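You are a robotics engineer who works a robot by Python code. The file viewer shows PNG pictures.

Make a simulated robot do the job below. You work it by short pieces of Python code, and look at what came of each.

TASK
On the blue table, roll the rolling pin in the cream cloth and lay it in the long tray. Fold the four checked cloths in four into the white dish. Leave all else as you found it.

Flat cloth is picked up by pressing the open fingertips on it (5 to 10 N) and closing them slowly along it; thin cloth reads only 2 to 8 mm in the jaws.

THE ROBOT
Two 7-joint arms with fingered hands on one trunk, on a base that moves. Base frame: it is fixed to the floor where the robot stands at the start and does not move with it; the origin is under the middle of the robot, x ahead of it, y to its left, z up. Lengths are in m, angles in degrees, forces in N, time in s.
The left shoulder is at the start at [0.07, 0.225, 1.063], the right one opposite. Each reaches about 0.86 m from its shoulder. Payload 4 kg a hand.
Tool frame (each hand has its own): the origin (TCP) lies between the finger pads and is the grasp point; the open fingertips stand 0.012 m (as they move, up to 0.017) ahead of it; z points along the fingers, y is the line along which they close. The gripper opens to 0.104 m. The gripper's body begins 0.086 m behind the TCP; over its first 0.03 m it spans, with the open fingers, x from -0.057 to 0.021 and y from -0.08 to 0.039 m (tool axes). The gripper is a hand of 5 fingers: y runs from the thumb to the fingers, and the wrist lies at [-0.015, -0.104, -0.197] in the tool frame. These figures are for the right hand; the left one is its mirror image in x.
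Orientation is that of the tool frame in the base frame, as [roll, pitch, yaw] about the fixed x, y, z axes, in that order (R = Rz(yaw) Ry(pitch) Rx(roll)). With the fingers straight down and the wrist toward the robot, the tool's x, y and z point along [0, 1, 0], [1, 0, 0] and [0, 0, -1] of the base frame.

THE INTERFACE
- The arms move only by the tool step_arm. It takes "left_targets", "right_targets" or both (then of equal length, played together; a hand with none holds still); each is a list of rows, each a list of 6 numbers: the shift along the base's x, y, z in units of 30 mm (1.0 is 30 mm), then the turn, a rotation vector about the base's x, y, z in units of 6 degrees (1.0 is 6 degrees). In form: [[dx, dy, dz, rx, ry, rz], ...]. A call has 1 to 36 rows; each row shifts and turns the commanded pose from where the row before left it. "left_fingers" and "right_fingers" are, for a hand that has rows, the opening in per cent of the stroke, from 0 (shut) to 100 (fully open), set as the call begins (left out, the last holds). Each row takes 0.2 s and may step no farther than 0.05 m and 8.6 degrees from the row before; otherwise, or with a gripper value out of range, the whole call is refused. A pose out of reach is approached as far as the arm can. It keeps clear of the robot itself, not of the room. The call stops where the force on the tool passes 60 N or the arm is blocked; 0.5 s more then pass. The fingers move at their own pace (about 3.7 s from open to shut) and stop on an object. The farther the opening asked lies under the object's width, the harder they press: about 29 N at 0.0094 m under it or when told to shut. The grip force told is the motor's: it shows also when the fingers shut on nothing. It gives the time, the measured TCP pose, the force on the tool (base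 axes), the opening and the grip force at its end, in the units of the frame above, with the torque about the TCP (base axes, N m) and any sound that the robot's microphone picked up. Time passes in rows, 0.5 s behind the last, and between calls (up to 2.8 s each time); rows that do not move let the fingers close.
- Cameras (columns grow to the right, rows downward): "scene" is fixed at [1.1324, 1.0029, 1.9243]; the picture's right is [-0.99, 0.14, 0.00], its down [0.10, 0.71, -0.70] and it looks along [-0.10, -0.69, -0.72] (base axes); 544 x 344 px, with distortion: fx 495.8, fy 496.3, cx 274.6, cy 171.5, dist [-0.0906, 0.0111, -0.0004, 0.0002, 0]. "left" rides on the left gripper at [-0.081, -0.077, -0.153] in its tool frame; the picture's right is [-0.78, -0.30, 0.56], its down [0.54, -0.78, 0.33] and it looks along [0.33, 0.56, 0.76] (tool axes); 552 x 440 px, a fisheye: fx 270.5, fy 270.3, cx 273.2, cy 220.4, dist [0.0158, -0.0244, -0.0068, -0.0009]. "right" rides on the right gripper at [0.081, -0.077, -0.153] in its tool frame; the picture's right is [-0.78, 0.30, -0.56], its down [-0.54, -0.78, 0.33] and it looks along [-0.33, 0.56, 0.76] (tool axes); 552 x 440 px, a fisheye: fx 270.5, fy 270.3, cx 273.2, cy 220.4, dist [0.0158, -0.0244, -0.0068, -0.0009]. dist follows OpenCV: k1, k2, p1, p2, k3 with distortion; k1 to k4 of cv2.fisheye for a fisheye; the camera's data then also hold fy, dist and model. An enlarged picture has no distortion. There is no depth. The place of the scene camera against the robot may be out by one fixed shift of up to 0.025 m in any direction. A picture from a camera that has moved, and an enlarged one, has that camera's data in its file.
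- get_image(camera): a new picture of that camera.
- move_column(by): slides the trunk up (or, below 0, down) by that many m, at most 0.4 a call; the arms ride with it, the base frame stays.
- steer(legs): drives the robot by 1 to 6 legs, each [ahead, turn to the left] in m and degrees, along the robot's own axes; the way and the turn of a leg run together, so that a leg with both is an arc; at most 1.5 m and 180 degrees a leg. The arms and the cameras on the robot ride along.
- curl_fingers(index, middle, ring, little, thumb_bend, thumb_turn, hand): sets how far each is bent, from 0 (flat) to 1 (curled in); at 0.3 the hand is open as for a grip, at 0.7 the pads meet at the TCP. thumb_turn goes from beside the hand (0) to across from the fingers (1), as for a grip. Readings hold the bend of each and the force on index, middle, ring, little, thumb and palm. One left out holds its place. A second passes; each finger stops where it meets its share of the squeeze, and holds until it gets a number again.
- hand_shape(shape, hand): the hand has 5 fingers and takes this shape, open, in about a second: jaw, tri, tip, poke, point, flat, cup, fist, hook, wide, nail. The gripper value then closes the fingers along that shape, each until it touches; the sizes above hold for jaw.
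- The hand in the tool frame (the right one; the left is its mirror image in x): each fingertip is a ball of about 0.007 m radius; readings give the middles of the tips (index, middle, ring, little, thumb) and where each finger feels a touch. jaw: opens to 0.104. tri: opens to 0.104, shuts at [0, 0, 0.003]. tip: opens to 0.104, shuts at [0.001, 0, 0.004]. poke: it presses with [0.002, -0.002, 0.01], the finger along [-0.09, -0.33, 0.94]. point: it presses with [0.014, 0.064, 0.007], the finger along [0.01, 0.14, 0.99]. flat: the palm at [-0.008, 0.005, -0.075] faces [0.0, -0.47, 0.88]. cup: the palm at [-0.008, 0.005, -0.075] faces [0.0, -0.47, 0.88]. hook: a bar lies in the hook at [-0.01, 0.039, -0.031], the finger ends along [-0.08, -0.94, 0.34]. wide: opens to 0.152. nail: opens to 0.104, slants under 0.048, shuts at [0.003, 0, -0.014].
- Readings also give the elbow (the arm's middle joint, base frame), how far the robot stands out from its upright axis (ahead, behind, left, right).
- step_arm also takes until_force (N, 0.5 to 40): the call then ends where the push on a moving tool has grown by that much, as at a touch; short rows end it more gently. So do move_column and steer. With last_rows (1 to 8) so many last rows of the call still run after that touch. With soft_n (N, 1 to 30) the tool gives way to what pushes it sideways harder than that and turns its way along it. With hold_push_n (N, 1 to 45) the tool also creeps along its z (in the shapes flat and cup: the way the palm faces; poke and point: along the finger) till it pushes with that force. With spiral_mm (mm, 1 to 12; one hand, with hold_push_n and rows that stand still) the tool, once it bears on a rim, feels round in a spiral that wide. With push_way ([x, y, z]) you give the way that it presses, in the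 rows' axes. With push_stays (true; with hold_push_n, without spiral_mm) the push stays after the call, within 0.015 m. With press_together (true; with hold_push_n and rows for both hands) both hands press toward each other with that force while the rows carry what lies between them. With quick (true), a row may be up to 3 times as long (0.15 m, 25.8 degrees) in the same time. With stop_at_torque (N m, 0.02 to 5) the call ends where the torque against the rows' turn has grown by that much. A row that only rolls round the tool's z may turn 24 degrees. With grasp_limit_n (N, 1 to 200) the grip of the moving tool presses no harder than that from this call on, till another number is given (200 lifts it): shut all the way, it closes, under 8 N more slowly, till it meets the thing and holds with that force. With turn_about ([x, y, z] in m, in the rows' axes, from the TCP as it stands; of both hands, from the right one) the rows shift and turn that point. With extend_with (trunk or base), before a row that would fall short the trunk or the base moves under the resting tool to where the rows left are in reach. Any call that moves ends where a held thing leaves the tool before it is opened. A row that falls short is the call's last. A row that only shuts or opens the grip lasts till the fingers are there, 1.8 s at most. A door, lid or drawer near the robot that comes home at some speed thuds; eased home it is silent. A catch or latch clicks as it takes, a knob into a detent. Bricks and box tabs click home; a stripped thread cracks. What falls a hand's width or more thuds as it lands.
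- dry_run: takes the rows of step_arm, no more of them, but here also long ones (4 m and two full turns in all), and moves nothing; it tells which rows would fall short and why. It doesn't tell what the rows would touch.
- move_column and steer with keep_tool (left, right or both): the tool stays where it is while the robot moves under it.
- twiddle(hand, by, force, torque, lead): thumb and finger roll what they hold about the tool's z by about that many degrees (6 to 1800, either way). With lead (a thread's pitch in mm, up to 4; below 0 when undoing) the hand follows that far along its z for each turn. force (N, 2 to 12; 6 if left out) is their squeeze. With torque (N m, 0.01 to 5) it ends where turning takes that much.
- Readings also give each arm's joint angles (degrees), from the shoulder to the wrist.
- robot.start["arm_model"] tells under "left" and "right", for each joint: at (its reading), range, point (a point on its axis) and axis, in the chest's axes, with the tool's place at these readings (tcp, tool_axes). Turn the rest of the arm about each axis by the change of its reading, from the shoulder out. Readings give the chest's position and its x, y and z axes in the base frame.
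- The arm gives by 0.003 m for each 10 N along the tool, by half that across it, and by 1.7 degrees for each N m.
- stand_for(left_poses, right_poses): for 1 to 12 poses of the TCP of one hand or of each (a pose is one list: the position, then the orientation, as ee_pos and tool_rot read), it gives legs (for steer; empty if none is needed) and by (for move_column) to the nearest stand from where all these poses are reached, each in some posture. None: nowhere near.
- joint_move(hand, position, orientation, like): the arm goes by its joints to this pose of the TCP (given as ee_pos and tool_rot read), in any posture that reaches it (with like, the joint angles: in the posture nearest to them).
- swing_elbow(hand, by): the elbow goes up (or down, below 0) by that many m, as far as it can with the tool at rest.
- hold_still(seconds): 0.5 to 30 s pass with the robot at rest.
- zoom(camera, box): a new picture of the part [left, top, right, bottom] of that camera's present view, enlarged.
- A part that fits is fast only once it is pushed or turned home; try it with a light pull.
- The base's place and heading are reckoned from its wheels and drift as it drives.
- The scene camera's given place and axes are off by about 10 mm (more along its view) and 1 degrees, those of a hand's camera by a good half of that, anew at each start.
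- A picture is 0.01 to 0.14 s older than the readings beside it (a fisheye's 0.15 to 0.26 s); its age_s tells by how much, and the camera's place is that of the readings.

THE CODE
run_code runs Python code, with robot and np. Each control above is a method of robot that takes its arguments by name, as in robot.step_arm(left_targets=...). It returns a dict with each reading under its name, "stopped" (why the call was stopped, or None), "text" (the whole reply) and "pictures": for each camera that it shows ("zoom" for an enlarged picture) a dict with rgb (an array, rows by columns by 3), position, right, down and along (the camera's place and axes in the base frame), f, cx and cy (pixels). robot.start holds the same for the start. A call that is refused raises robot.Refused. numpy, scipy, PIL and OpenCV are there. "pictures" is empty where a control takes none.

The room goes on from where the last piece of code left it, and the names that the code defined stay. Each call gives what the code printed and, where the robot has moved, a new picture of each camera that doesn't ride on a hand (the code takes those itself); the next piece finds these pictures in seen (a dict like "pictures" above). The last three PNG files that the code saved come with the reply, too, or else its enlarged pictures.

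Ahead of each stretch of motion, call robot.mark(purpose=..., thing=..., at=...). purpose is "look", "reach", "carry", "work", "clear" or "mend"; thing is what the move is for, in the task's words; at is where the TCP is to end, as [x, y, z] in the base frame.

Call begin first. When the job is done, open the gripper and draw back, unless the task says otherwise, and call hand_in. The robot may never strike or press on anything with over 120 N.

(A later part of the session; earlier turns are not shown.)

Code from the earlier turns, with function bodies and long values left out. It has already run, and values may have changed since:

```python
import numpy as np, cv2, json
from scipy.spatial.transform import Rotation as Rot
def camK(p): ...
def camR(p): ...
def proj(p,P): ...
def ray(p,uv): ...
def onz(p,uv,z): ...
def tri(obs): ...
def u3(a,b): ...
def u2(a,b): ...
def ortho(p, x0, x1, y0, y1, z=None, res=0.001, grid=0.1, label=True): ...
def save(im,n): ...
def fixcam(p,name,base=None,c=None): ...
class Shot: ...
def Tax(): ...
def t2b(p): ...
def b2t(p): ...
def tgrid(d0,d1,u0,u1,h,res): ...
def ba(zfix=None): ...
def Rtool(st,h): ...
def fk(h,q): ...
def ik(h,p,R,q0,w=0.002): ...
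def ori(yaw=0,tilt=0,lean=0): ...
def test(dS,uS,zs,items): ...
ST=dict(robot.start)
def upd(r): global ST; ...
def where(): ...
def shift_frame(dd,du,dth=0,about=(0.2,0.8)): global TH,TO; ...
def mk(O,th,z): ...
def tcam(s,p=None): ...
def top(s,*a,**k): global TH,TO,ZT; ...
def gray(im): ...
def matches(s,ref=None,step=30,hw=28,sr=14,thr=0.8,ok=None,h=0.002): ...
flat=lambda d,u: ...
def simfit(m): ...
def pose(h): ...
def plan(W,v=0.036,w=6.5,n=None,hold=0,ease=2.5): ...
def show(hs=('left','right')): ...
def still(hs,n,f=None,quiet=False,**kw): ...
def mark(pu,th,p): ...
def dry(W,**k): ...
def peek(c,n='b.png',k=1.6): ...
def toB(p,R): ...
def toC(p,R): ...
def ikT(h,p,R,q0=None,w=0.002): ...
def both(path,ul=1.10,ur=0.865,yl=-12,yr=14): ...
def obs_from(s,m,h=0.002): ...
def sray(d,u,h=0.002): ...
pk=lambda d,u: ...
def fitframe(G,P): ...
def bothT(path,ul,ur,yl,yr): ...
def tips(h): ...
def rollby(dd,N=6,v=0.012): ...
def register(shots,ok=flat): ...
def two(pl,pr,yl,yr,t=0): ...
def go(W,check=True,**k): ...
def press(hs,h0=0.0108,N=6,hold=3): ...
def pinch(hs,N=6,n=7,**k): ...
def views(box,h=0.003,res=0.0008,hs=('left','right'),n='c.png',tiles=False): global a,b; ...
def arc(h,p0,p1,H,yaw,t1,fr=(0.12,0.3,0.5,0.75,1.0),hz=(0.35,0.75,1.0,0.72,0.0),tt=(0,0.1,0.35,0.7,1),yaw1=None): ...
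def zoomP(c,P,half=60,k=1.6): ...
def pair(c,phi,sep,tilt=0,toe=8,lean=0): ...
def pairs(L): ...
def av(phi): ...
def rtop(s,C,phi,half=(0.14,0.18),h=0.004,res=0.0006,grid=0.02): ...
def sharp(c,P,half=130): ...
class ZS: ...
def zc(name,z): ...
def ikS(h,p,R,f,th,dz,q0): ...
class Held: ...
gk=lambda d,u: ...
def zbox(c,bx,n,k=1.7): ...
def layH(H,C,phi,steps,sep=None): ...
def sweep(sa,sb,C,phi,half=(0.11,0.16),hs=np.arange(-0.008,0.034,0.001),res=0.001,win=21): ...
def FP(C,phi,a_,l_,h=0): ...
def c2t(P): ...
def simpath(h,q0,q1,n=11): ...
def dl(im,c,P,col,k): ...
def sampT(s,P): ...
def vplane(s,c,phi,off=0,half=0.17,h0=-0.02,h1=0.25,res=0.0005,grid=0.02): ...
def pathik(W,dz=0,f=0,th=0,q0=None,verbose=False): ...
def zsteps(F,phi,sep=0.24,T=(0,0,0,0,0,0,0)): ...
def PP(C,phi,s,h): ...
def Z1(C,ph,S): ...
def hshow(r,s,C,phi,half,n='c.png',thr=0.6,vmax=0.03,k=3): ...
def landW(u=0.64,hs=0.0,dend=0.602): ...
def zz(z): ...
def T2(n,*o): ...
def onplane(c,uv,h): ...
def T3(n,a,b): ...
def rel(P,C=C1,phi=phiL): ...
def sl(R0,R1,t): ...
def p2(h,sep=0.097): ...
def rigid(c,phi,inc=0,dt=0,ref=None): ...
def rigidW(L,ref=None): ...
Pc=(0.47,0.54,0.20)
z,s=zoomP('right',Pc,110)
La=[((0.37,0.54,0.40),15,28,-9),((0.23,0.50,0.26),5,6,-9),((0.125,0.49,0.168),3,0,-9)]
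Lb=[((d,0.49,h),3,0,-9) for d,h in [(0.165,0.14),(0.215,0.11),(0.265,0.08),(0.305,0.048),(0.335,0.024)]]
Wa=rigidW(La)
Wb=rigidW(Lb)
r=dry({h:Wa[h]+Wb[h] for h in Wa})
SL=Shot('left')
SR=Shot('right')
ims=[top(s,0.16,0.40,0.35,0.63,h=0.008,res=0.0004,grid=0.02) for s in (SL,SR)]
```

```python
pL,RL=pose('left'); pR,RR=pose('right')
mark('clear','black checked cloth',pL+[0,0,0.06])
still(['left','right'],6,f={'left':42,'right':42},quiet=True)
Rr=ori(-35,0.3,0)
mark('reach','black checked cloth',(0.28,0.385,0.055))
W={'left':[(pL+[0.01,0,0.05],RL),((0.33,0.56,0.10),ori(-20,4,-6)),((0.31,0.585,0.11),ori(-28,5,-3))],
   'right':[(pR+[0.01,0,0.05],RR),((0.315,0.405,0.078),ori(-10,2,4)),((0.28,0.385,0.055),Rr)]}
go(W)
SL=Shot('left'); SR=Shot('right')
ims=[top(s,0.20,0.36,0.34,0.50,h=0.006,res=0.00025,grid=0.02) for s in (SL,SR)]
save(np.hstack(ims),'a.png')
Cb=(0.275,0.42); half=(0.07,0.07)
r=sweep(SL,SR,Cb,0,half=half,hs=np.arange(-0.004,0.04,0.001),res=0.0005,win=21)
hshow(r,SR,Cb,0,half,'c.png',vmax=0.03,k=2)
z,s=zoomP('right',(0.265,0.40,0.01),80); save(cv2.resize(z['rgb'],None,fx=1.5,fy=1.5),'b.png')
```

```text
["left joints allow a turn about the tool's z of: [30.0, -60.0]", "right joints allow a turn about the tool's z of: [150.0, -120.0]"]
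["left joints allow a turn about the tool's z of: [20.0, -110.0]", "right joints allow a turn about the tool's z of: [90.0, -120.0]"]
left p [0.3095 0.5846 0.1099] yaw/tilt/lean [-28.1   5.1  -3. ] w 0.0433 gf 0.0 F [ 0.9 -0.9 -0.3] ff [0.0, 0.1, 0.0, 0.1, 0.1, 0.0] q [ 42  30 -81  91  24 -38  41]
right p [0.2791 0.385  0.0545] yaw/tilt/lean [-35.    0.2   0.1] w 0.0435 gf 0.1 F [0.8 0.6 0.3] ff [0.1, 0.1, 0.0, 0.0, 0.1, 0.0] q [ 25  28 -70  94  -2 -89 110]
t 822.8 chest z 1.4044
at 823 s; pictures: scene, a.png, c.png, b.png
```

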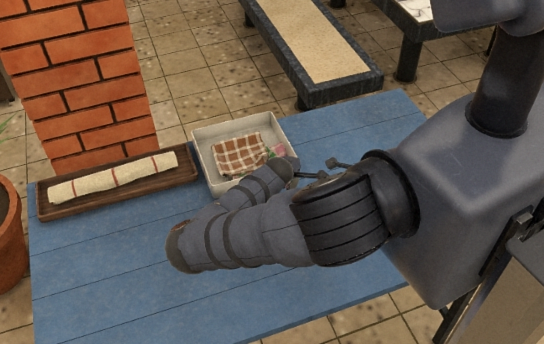

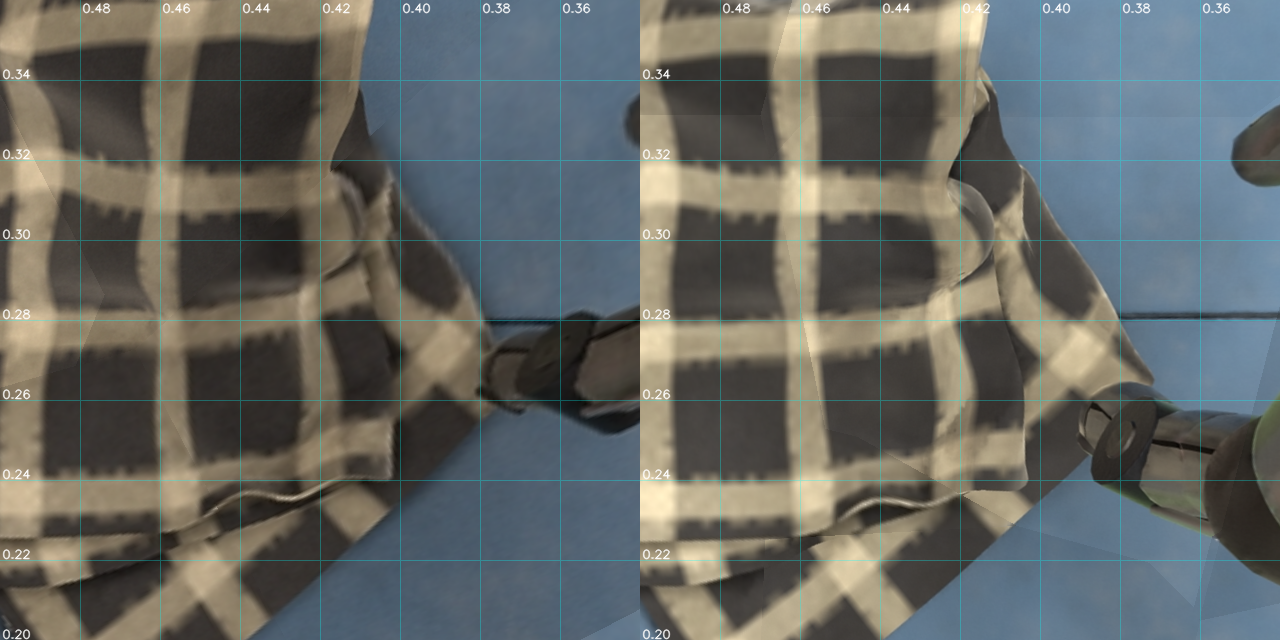

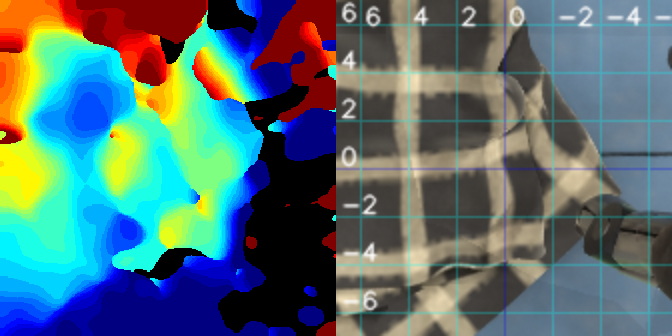

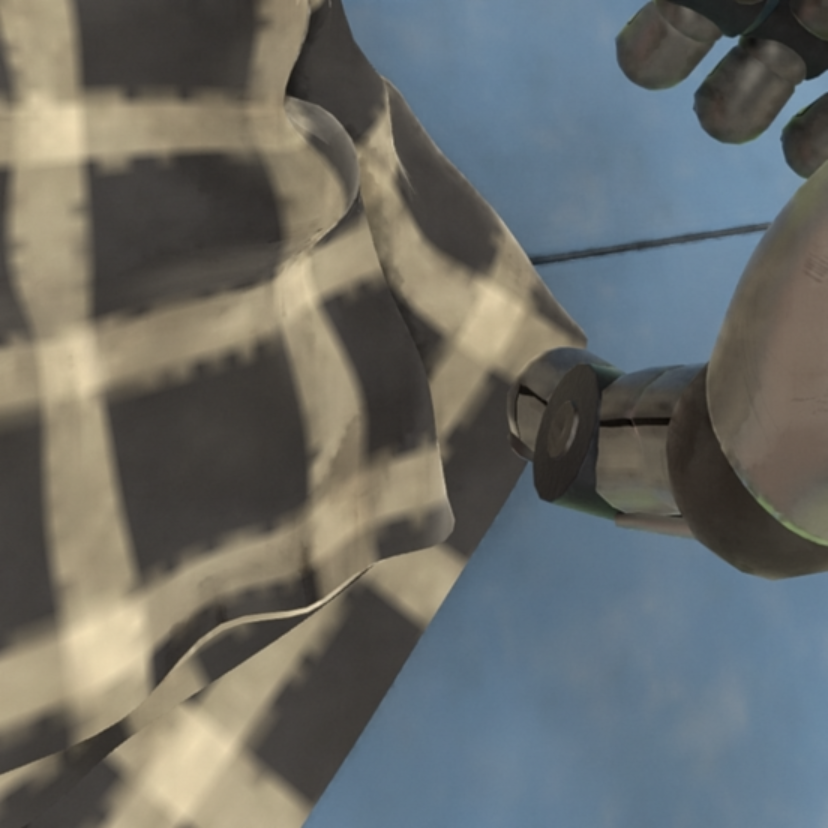

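```python
Rr=ori(-36,0.6,0); pr=np.array([0.2775,0.3835,0.0155])
mark('reach','black checked cloth',pr)
go({'right':[(pr+[0,-0.002,0.02],Rr),(pr,Rr)]},f={'right':23},n=6,quiet=True)
press(['right'],0.0108,6)
print(tips('right')[[0,1,4]])
z,s=zoomP('right',(0.27,0.395,0.01),80); save(cv2.resize(z['rgb'],None,fx=1.4,fy=1.4),'a.png')
z,s=zoomP('left',(0.27,0.395,0.01),45); save(cv2.resize(z['rgb'],None,fx=1.4,fy=1.4),'b.png')
```

```text
["right joints allow a turn about the tool's z of: [120.0, -360.0]"]
["right joints allow a turn about the tool's z of: [110.0, -360.0]"]
right p [0.2785 0.3841 0.0111] yaw/tilt/lean [-36.    0.2  -0.3] w 0.0251 gf 0.1 F [ 0.3 -0.2  4.6] ff [0.0, 0.0, 0.1, 0.0, 0.0, 0.0] q [ 24  25 -71  84  -4 -84 112]
t 825.9 chest z 1.4044
[[0.2969 0.3778 0.0072]
 [0.2888 0.3629 0.0071]
 [0.2626 0.3964 0.0079]]
at 826 s; pictures: scene, a.png, b.png
```

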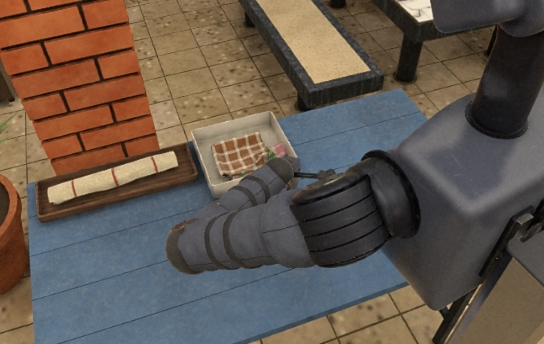

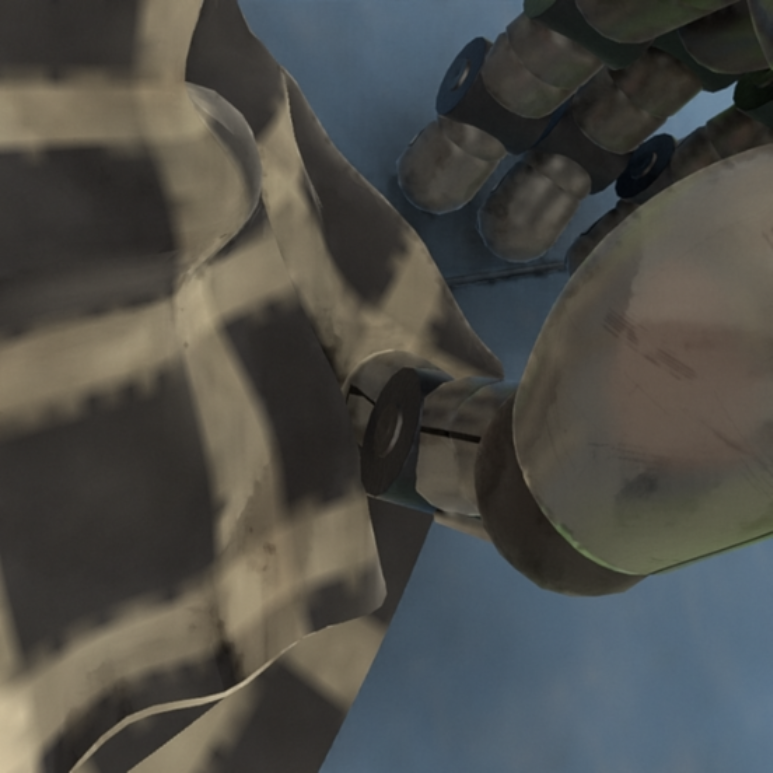

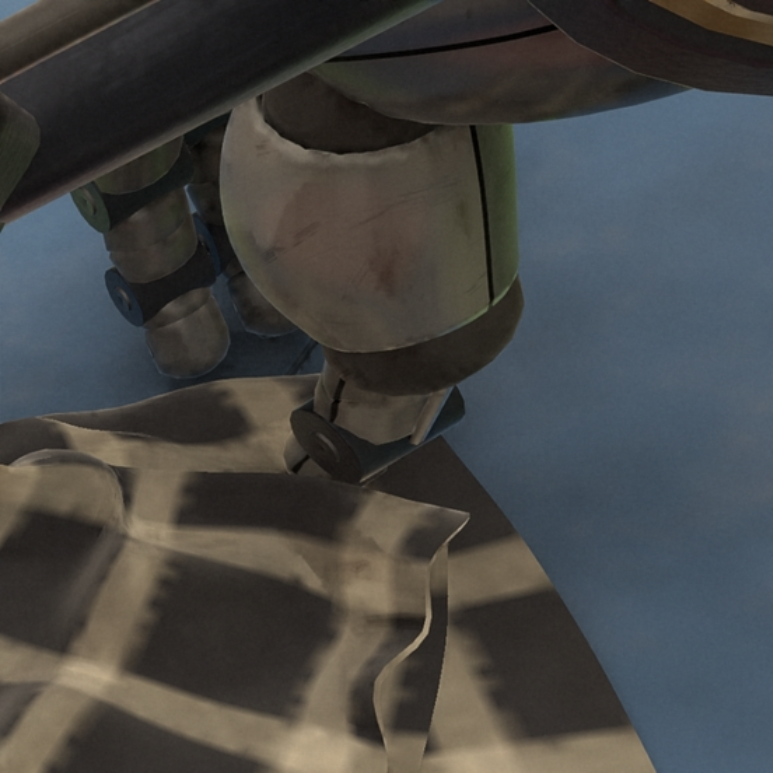

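```python
mark('work','black checked cloth',pose('right')[0])
rv=Tax()@(-av(-36+90)*1.6)/6
r=upd(robot.step_arm(right_targets=[[0,0,0,*rv]]+[[0]*6]*6,right_fingers=0,hold_push_n=6)); show(['right'])
print(np.array(ST['right_fingertips'])[[0,1,2,4]].round(4).tolist())
z,s=zoomP('right',(0.27,0.395,0.01),80); save(cv2.resize(z['rgb'],None,fx=1.4,fy=1.4),'a.png')
```

```text
right p [0.2782 0.3851 0.0121] yaw/tilt/lean [-36.    1.9  -0.1] w 0.0 gf 29.0 F [-0.5  0.8  4.9] ff [0.1, 0.1, 0.0, 0.0, 0.0, 0.0] q [ 23  24 -72  84  -6 -84 113]
t 827.8 chest z 1.4044
[[0.0061, 0.0038, 0.0049], [-0.0092, 0.0017, 0.0042], [-0.0287, -0.0003, 0.0005], [0.0009, -0.0072, 0.0026]]
at 828 s; pictures: scene, a.png
```

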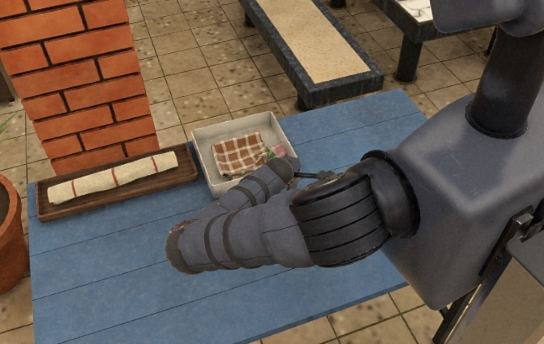

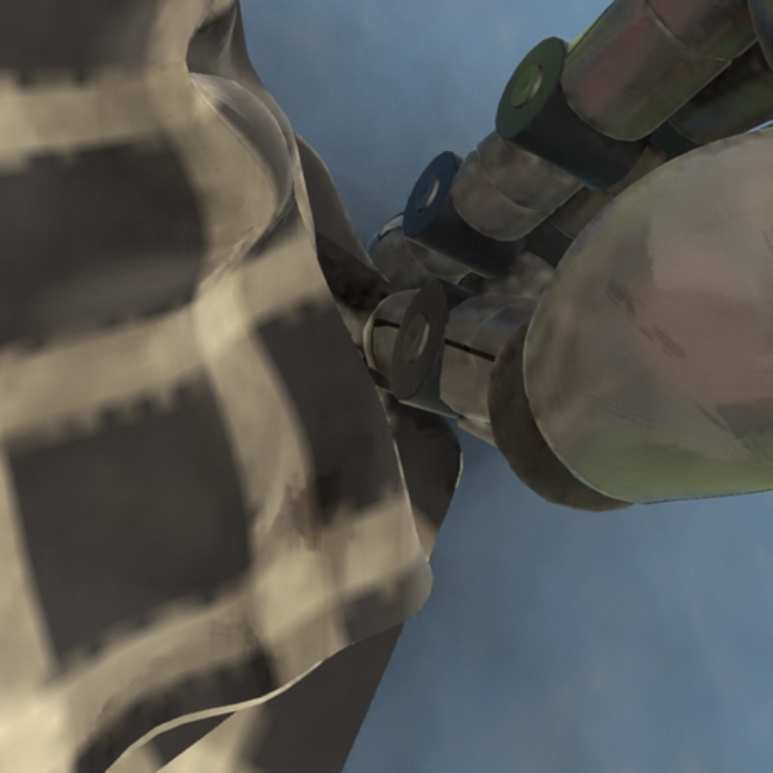

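```python
mark('mend','black checked cloth',(0.31,0.31,0.12))
go({'right':[((0.28,0.37,0.025),ori(-34,2,0)),((0.29,0.34,0.06),ori(-28,3,0)),((0.31,0.315,0.12),ori(-20,4,0))]},v=0.022)
print(np.array(ST['right_fingertips'])[[0,1,2,4]].round(4).tolist())
peek('left','a.png'); peek('right','b.png')
```

```text
["right joints allow a turn about the tool's z of: [90.0, -80.0]"]
right p [0.3102 0.3134 0.1174] yaw/tilt/lean [-20.1   4.    0. ] w 0.0 gf 29.7 F [ 0.1 -0.2 -0.4] ff [0.1, 0.0, 0.0, 0.0, 0.0, 0.1] q [ 28  46 -70 108   1 -80  98]
t 830.0 chest z 1.4042
[[0.0061, 0.0038, 0.0049], [-0.0094, 0.0014, 0.0041], [-0.0287, -0.0003, 0.0005], [0.0004, -0.0069, 0.0025]]
at 830 s; pictures: scene, a.png, b.png
```

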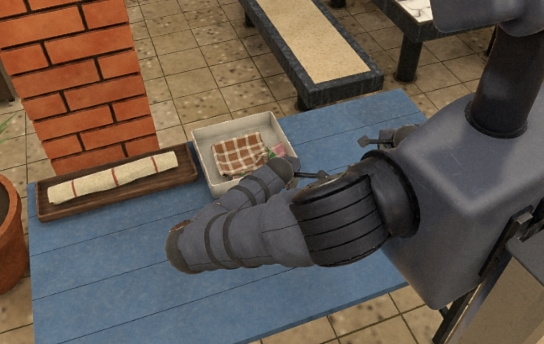

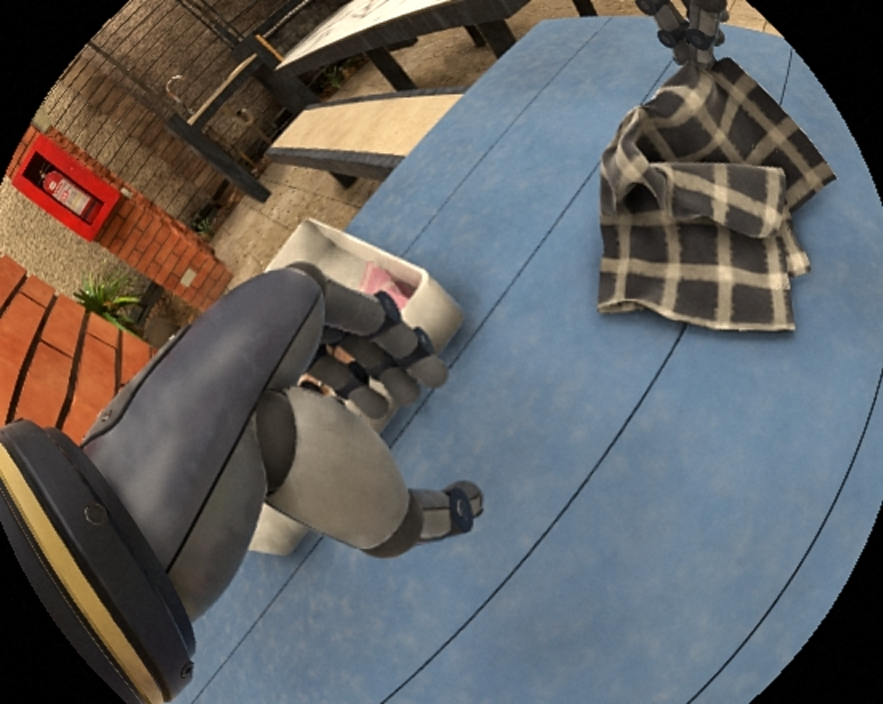

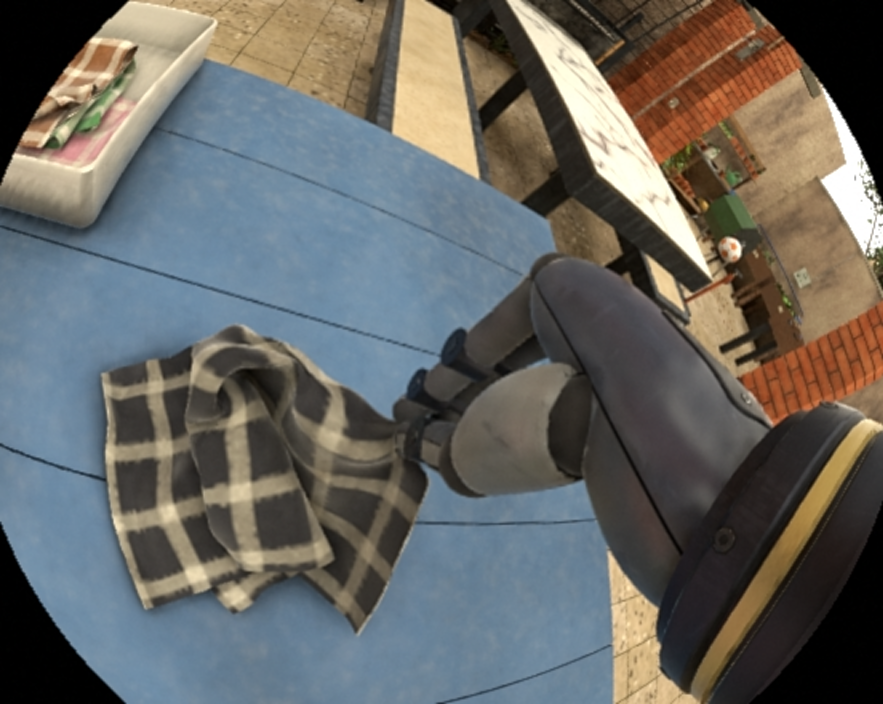

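```python
SL=Shot('left'); SR=Shot('right')
zl,_=zoomP('left',(0.27,0.41,0.04),75); zr,_=zoomP('right',(0.28,0.41,0.04),115)
cl=zc('left',zl); cr=zc('right',zr)
save(cv2.resize(zl['rgb'],None,fx=1.6,fy=1.6),'a.png'); save(cv2.resize(zr['rgb'],None,fx=1.6,fy=1.6),'b.png')
Cb=(0.28,0.42); half=(0.11,0.12)
r=sweep(SL,SR,Cb,0,half=half,hs=np.arange(-0.004,0.11,0.001),res=0.0007,win=19)
hshow(r,SR,Cb,0,half,'c.png',vmax=0.09,k=2)
```

```text
at 831 s; pictures: a.png, b.png, c.png
```

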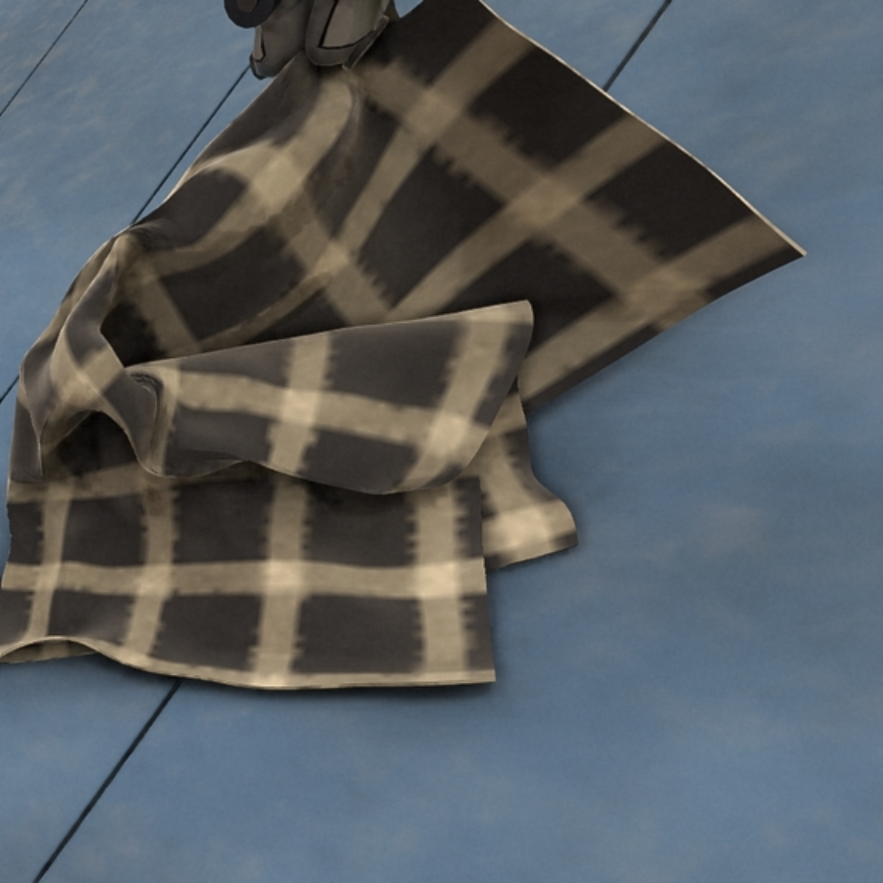

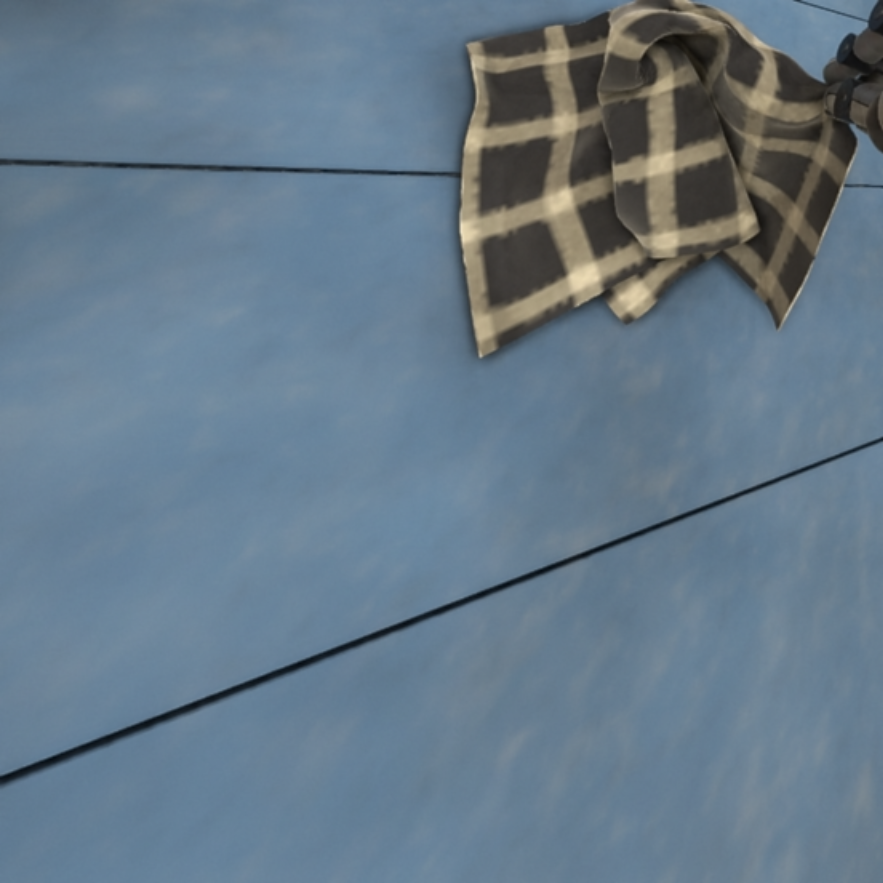

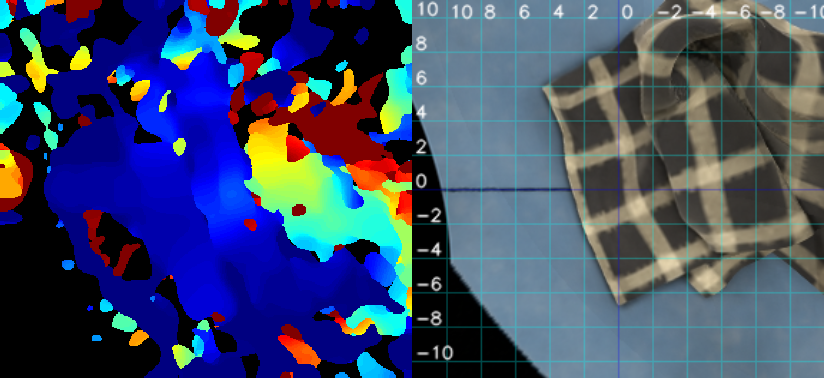

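```python
mark('mend','black checked cloth',(0.33,0.37,0.40))
W={'right':[((0.32,0.335,0.20),ori(-10,5,-5)),((0.33,0.36,0.30),ori(0,6,-12)),((0.33,0.37,0.40),ori(8,6,-20))],
   'left':[((0.31,0.59,0.13),ori(-22,5,-12)),((0.315,0.58,0.16),ori(-12,5,-28)),((0.32,0.56,0.18),ori(-2,5,-45))]}
print(pathik(W))
go(W,v=0.03)
peek('left','a.png'); peek('right','b.png'); peek('scene','c.png',2.2)
```

```text
{'right': (np.float64(4.0), 0.0), 'left': (np.float64(51.0), 0.0)}
["left joints allow a turn about the tool's z of: [280.0, -180.0]", "right joints allow a turn about the tool's z of: [90.0, -240.0]"]
right p [0.3296 0.37   0.4004] yaw/tilt/lean [  8.1   6.3 -20.4] w 0.0 gf 29.7 F [-1.8 -0.5 -3. ] ff [0.0, 0.0, 0.1, 0.0, 0.0, 0.0] q [  62   40  -64  130   27 -113   58]
left p [0.3198 0.5605 0.1801] yaw/tilt/lean [ -1.9   5.3 -44.7] w 0.0433 gf 0.0 F [-0.   2.1  0.4] ff [0.0, 0.0, 0.1, 0.0, 0.0, 0.0] q [ 33  35 -66  93  43 -20  57]
t 833.6 chest z 1.404
at 834 s; pictures: scene, a.png, b.png, c.png
```

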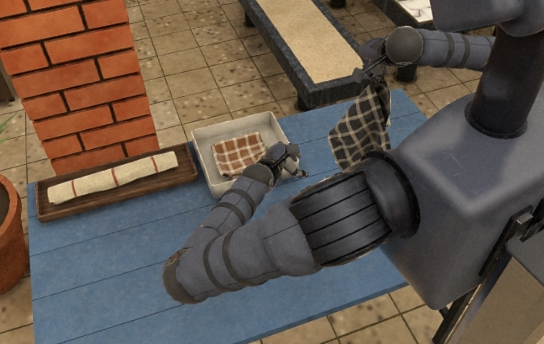

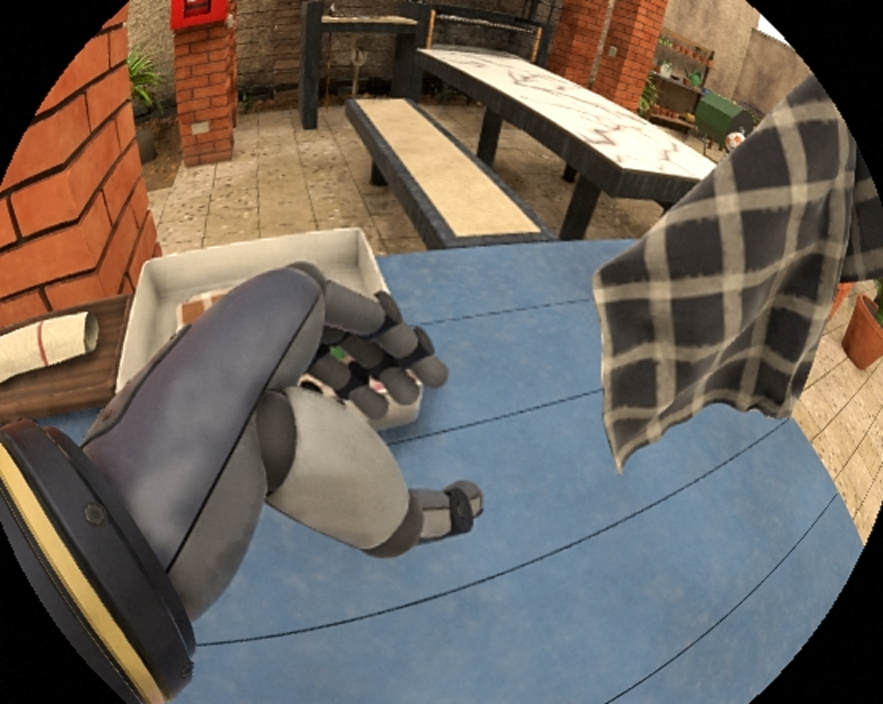

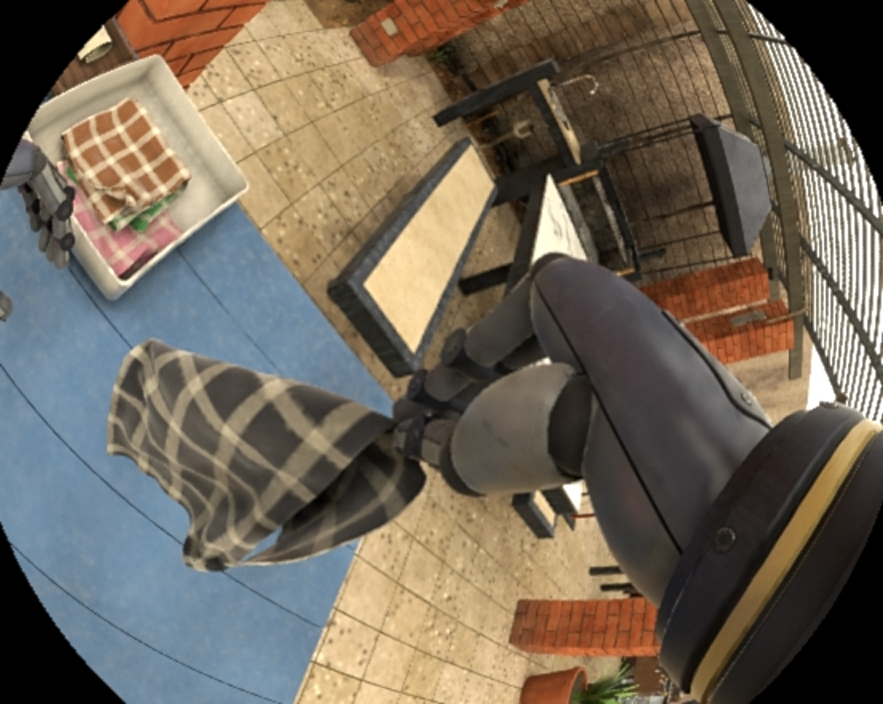

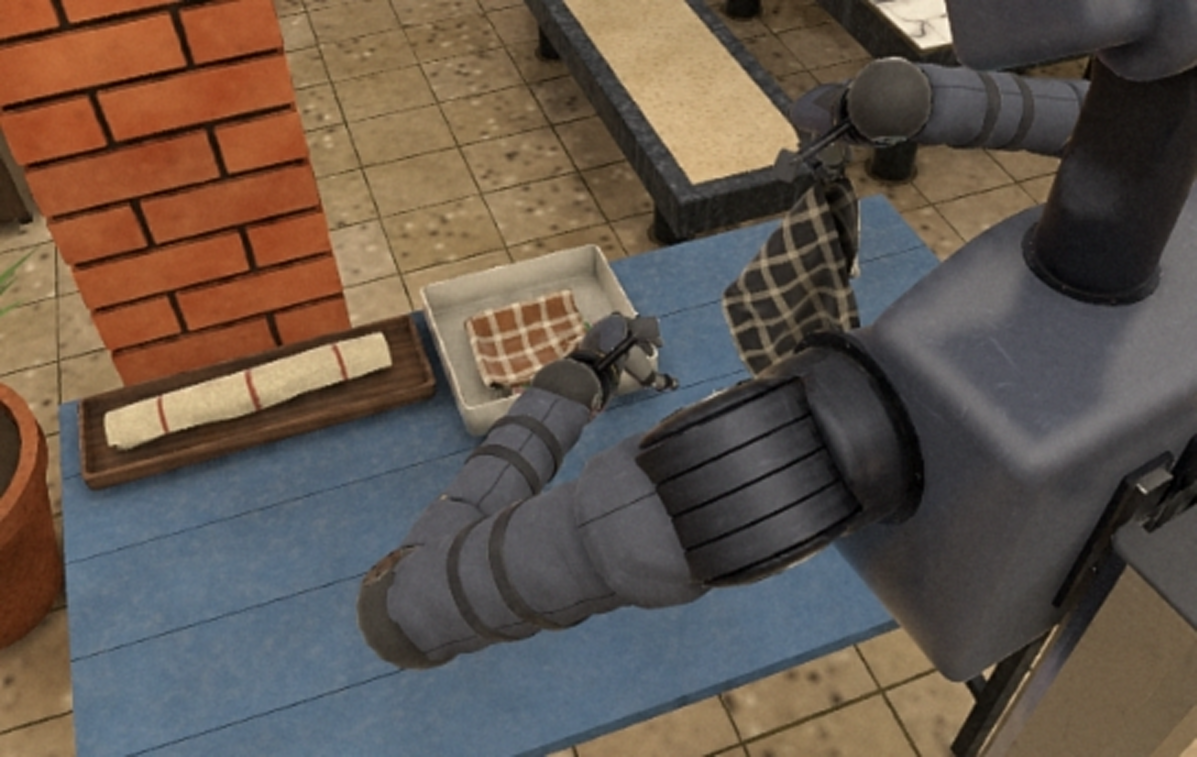

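```python
PA=(0.34,0.45,0.20)
zl,_=zoomP('left',(0.34,0.43,0.19),85); zr,_=zoomP('right',PA,70); zs,_=zoomP('scene',(0.34,0.42,0.23),50)
cl=zc('left',zl); cr=zc('right',zr); cs=zc('scene',zs)
save(cv2.resize(zl['rgb'],None,fx=1.6,fy=1.6),'a.png'); save(cv2.resize(zr['rgb'],None,fx=1.6,fy=1.6),'b.png'); save(cv2.resize(zs['rgb'],None,fx=1.6,fy=1.6),'c.png')
```

```text
at 837 s; pictures: a.png, b.png, c.png
```

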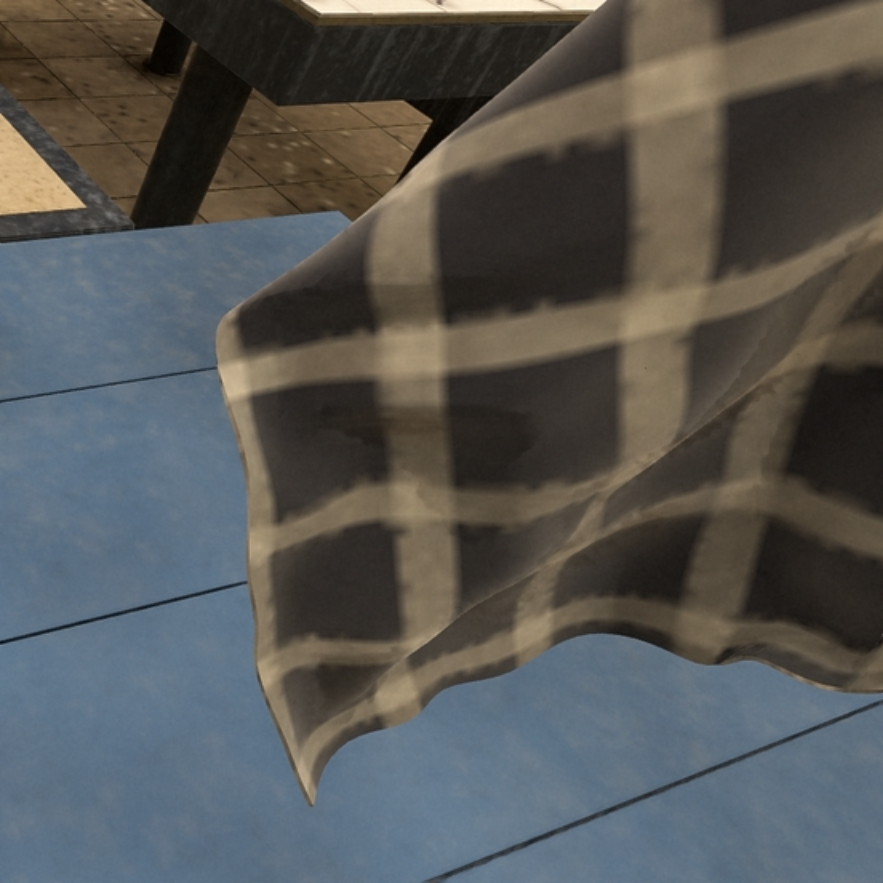

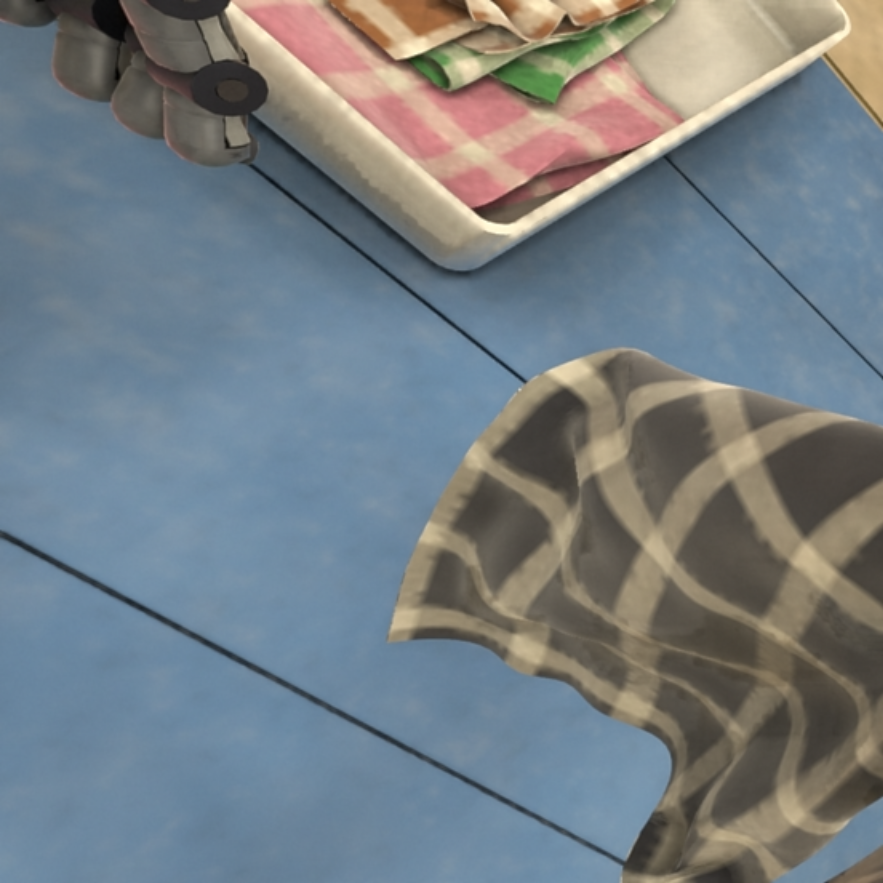

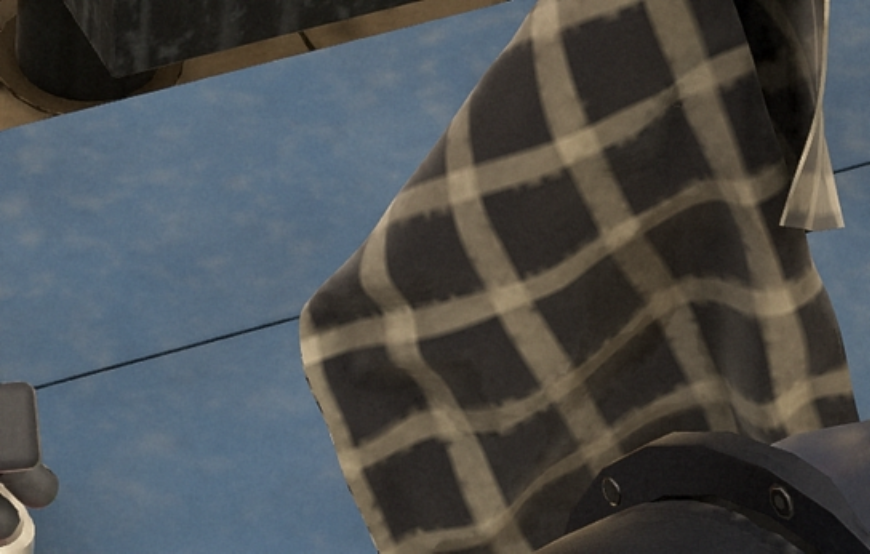

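```python
PA=(0.29,0.34,0.17)
zl,_=zoomP('left',(0.30,0.34,0.20),60); zr,_=zoomP('right',(0.30,0.35,0.22),80)
cl=zc('left',zl); cr=zc('right',zr)
save(cv2.resize(zl['rgb'],None,fx=1.6,fy=1.6),'a.png'); save(cv2.resize(zr['rgb'],None,fx=1.6,fy=1.6),'b.png')
sl_=Shot('left',False); sr_=Shot('right',False)
o=tri([(tcam(sl_),np.array([790,415])/1.6),(tcam(sr_),np.array([215,568])/1.6)]); print('A?',o)
o=tri([(tcam(sl_),np.array([620,472])/1.6),(tcam(sr_),np.array([110,452])/1.6)]); print('K1',o)
o=tri([(tcam(sl_),np.array([597,272])/1.6),(tcam(sr_),np.array([150,342])/1.6)]); print('P',o)
```

```text
A? (array([0.2624, 0.2931, 0.1555]), [0.0008, 0.0008])
K1 (array([0.3004, 0.4112, 0.0814]), [0.003, 0.003])
P (array([0.3563, 0.4622, 0.2196]), [0.0074, 0.0074])
at 838 s; pictures: a.png, b.png
```

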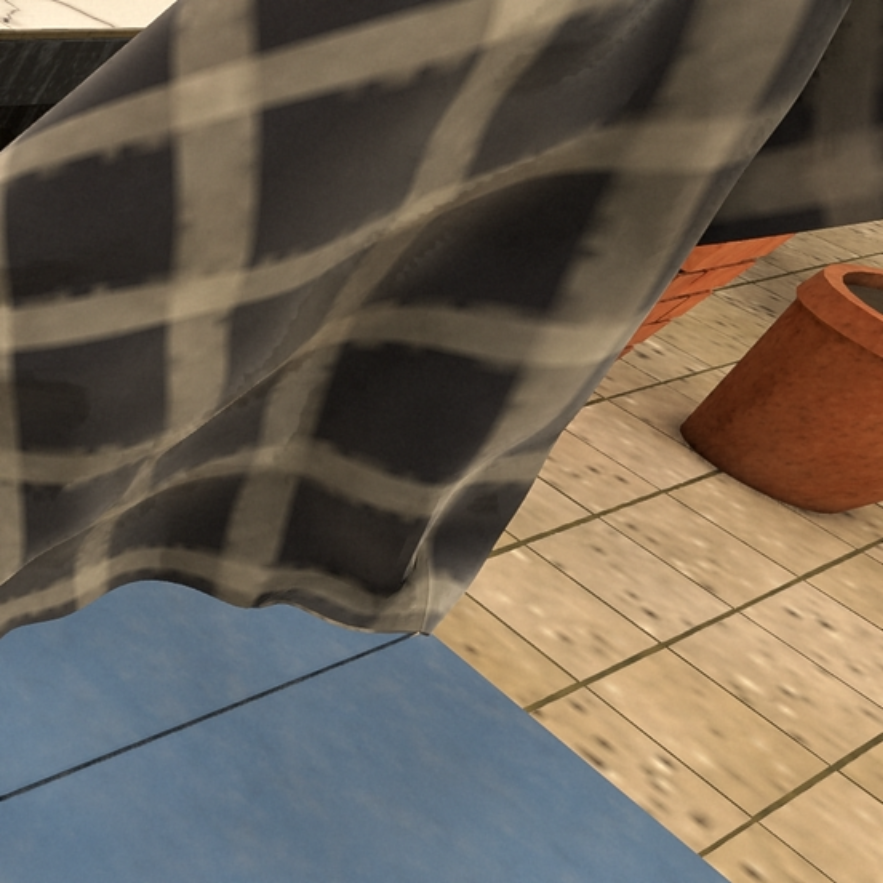

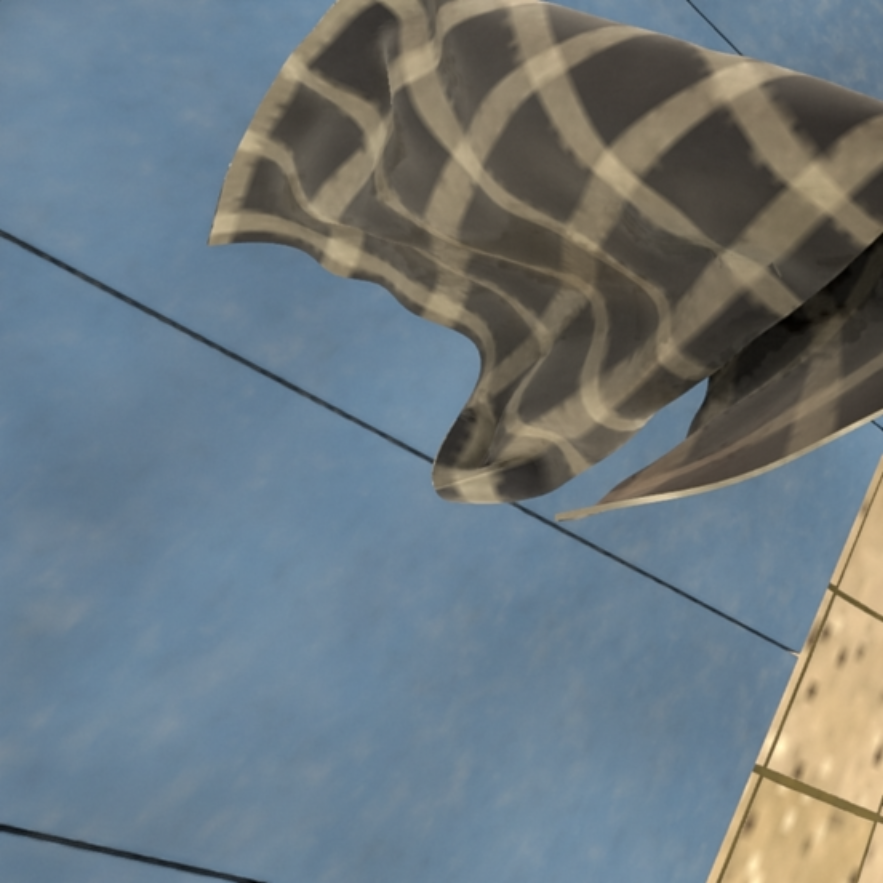

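```python
pR,RR=pose('right'); A0=np.array([0.2624,0.2931,0.1555]); off=A0-pR
for Bp in [(0.42,0.47,0.40),(0.45,0.45,0.40),(0.48,0.50,0.40),(0.42,0.40,0.40),(0.45,0.42,0.37)]:
  for yr in (-45,-60,-75):
    dz=yr-8; Ap=np.array(Bp)+Rot.from_euler('z',dz,degrees=True).apply(off); sd=55+dz
    oR=pathik({'right':[((np.array(Bp)+pR)/2,ori((yr+8)/2,8,-10)),(Bp,ori(yr,10,0))]})['right']
    out=[]
    for dev in (0,-20):
        psi=sd+dev+90
        oL=pathik({'left':[((0.28,0.56,0.18),ori(psi/2,3,-55)),(Ap+[0,0,0.02],ori(psi,0,-65))]})['left']; out.append((float(oL[0]),oL[1]))
    print(Bp,yr,np.round(Ap,3),'R',float(oR[0]),oR[1],'L',out)
```

```text
(0.42, 0.47, 0.4) -45 [0.318 0.477 0.155] R 17.0 0.0 L [(0.0, 0.0), (12.0, 0.0)]
(0.42, 0.47, 0.4) -60 [0.324 0.504 0.155] R 14.0 0.0 L [(11.0, 0.0), (23.0, 0.0)]
(0.42, 0.47, 0.4) -75 [0.336 0.527 0.155] R 9.0 0.0 L [(23.0, 0.0), (26.0, 0.0)]
(0.45, 0.45, 0.4) -45 [0.348 0.457 0.155] R 18.0 0.0 L [(0.0, 0.0101), (9.0, 0.0)]
(0.45, 0.45, 0.4) -60 [0.354 0.484 0.155] R 14.0 0.0 L [(8.0, 0.0), (21.0, 0.0)]
(0.45, 0.45, 0.4) -75 [0.366 0.507 0.155] R 9.0 0.0 L [(20.0, 0.0), (24.0, 0.0)]
(0.48, 0.5, 0.4) -45 [0.378 0.507 0.155] R 18.0 0.0 L [(0.0, 0.0), (12.0, 0.0)]
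(0.48, 0.5, 0.4) -60 [0.384 0.534 0.155] R 12.0 0.0 L [(11.0, 0.0), (22.0, 0.0)]
(0.48, 0.5, 0.4) -75 [0.396 0.557 0.155] R 5.0 0.0 L [(22.0, 0.0), (26.0, 0.0)]
(0.42, 0.4, 0.4) -45 [0.318 0.407 0.155] R 17.0 0.0 L [(0.0, 0.0272), (6.0, 0.0)]
(0.42, 0.4, 0.4) -60 [0.324 0.434 0.155] R 15.0 0.0 L [(5.0, 0.0), (18.0, 0.0)]
(0.42, 0.4, 0.4) -75 [0.336 0.457 0.155] R 12.0 0.0 L [(16.0, 0.0), (22.0, 0.0)]
(0.45, 0.42, 0.37) -45 [0.348 0.427 0.125] R 18.0 0.0 L [(0.0, 0.0346), (0.0, 0.0)]
(0.45, 0.42, 0.37) -60 [0.354 0.454 0.125] R 15.0 0.0 L [(0.0, 0.0), (12.0, 0.0)]
(0.45, 0.42, 0.37) -75 [0.366 0.477 0.125] R 11.0 0.0 L [(10.0, 0.0), (19.0, 0.0)]
at 838 s; pictures: none, as the robot has not moved
```

```python
Bp=np.array([0.43,0.48,0.41])
W={'right':[((0.36,0.385,0.405),ori(-12,8,-15)),((0.40,0.43,0.41),ori(-42,9,-9)),(Bp,ori(-65,10,-5))],
   'left':[((0.28,0.585,0.20),ori(22,3,-55)),((0.262,0.58,0.222),ori(48,1,-63)),((0.262,0.565,0.228),ori(58,0,-65))]}
print(pathik(W))
mark('reach','black checked cloth',(0.262,0.565,0.228))
go(W,f={'left':55},v=0.022,w=5)
peek('left','a.png'); peek('right','b.png'); peek('scene','c.png',2.2)
```

```text
{'right': (np.float64(9.0), 0.0), 'left': (np.float64(30.0), 0.0)}
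["left joints allow a turn about the tool's z of: [340.0, -70.0]", "right joints allow a turn about the tool's z of: [40.0, -210.0]"]
right p [0.43   0.4802 0.4099] yaw/tilt/lean [-64.9  10.   -4.4] w 0.0 gf 28.6 F [-0.7 -0.8 -2. ] ff [0.0, 0.1, 0.0, 0.0, 0.0, 0.0] q [  98    3 -106   65   72 -114  129]
left p [0.2622 0.5647 0.2282] yaw/tilt/lean [ 57.9   0.  -65.2] w 0.0572 gf 0.1 F [1.  1.7 1.2] ff [0.1, 0.0, 0.0, 0.0, 0.0, 0.0] q [ -5  16 -50 112 -55 -57 142]
t 843.5 chest z 1.405
at 844 s; pictures: scene, a.png, b.png, c.png
```

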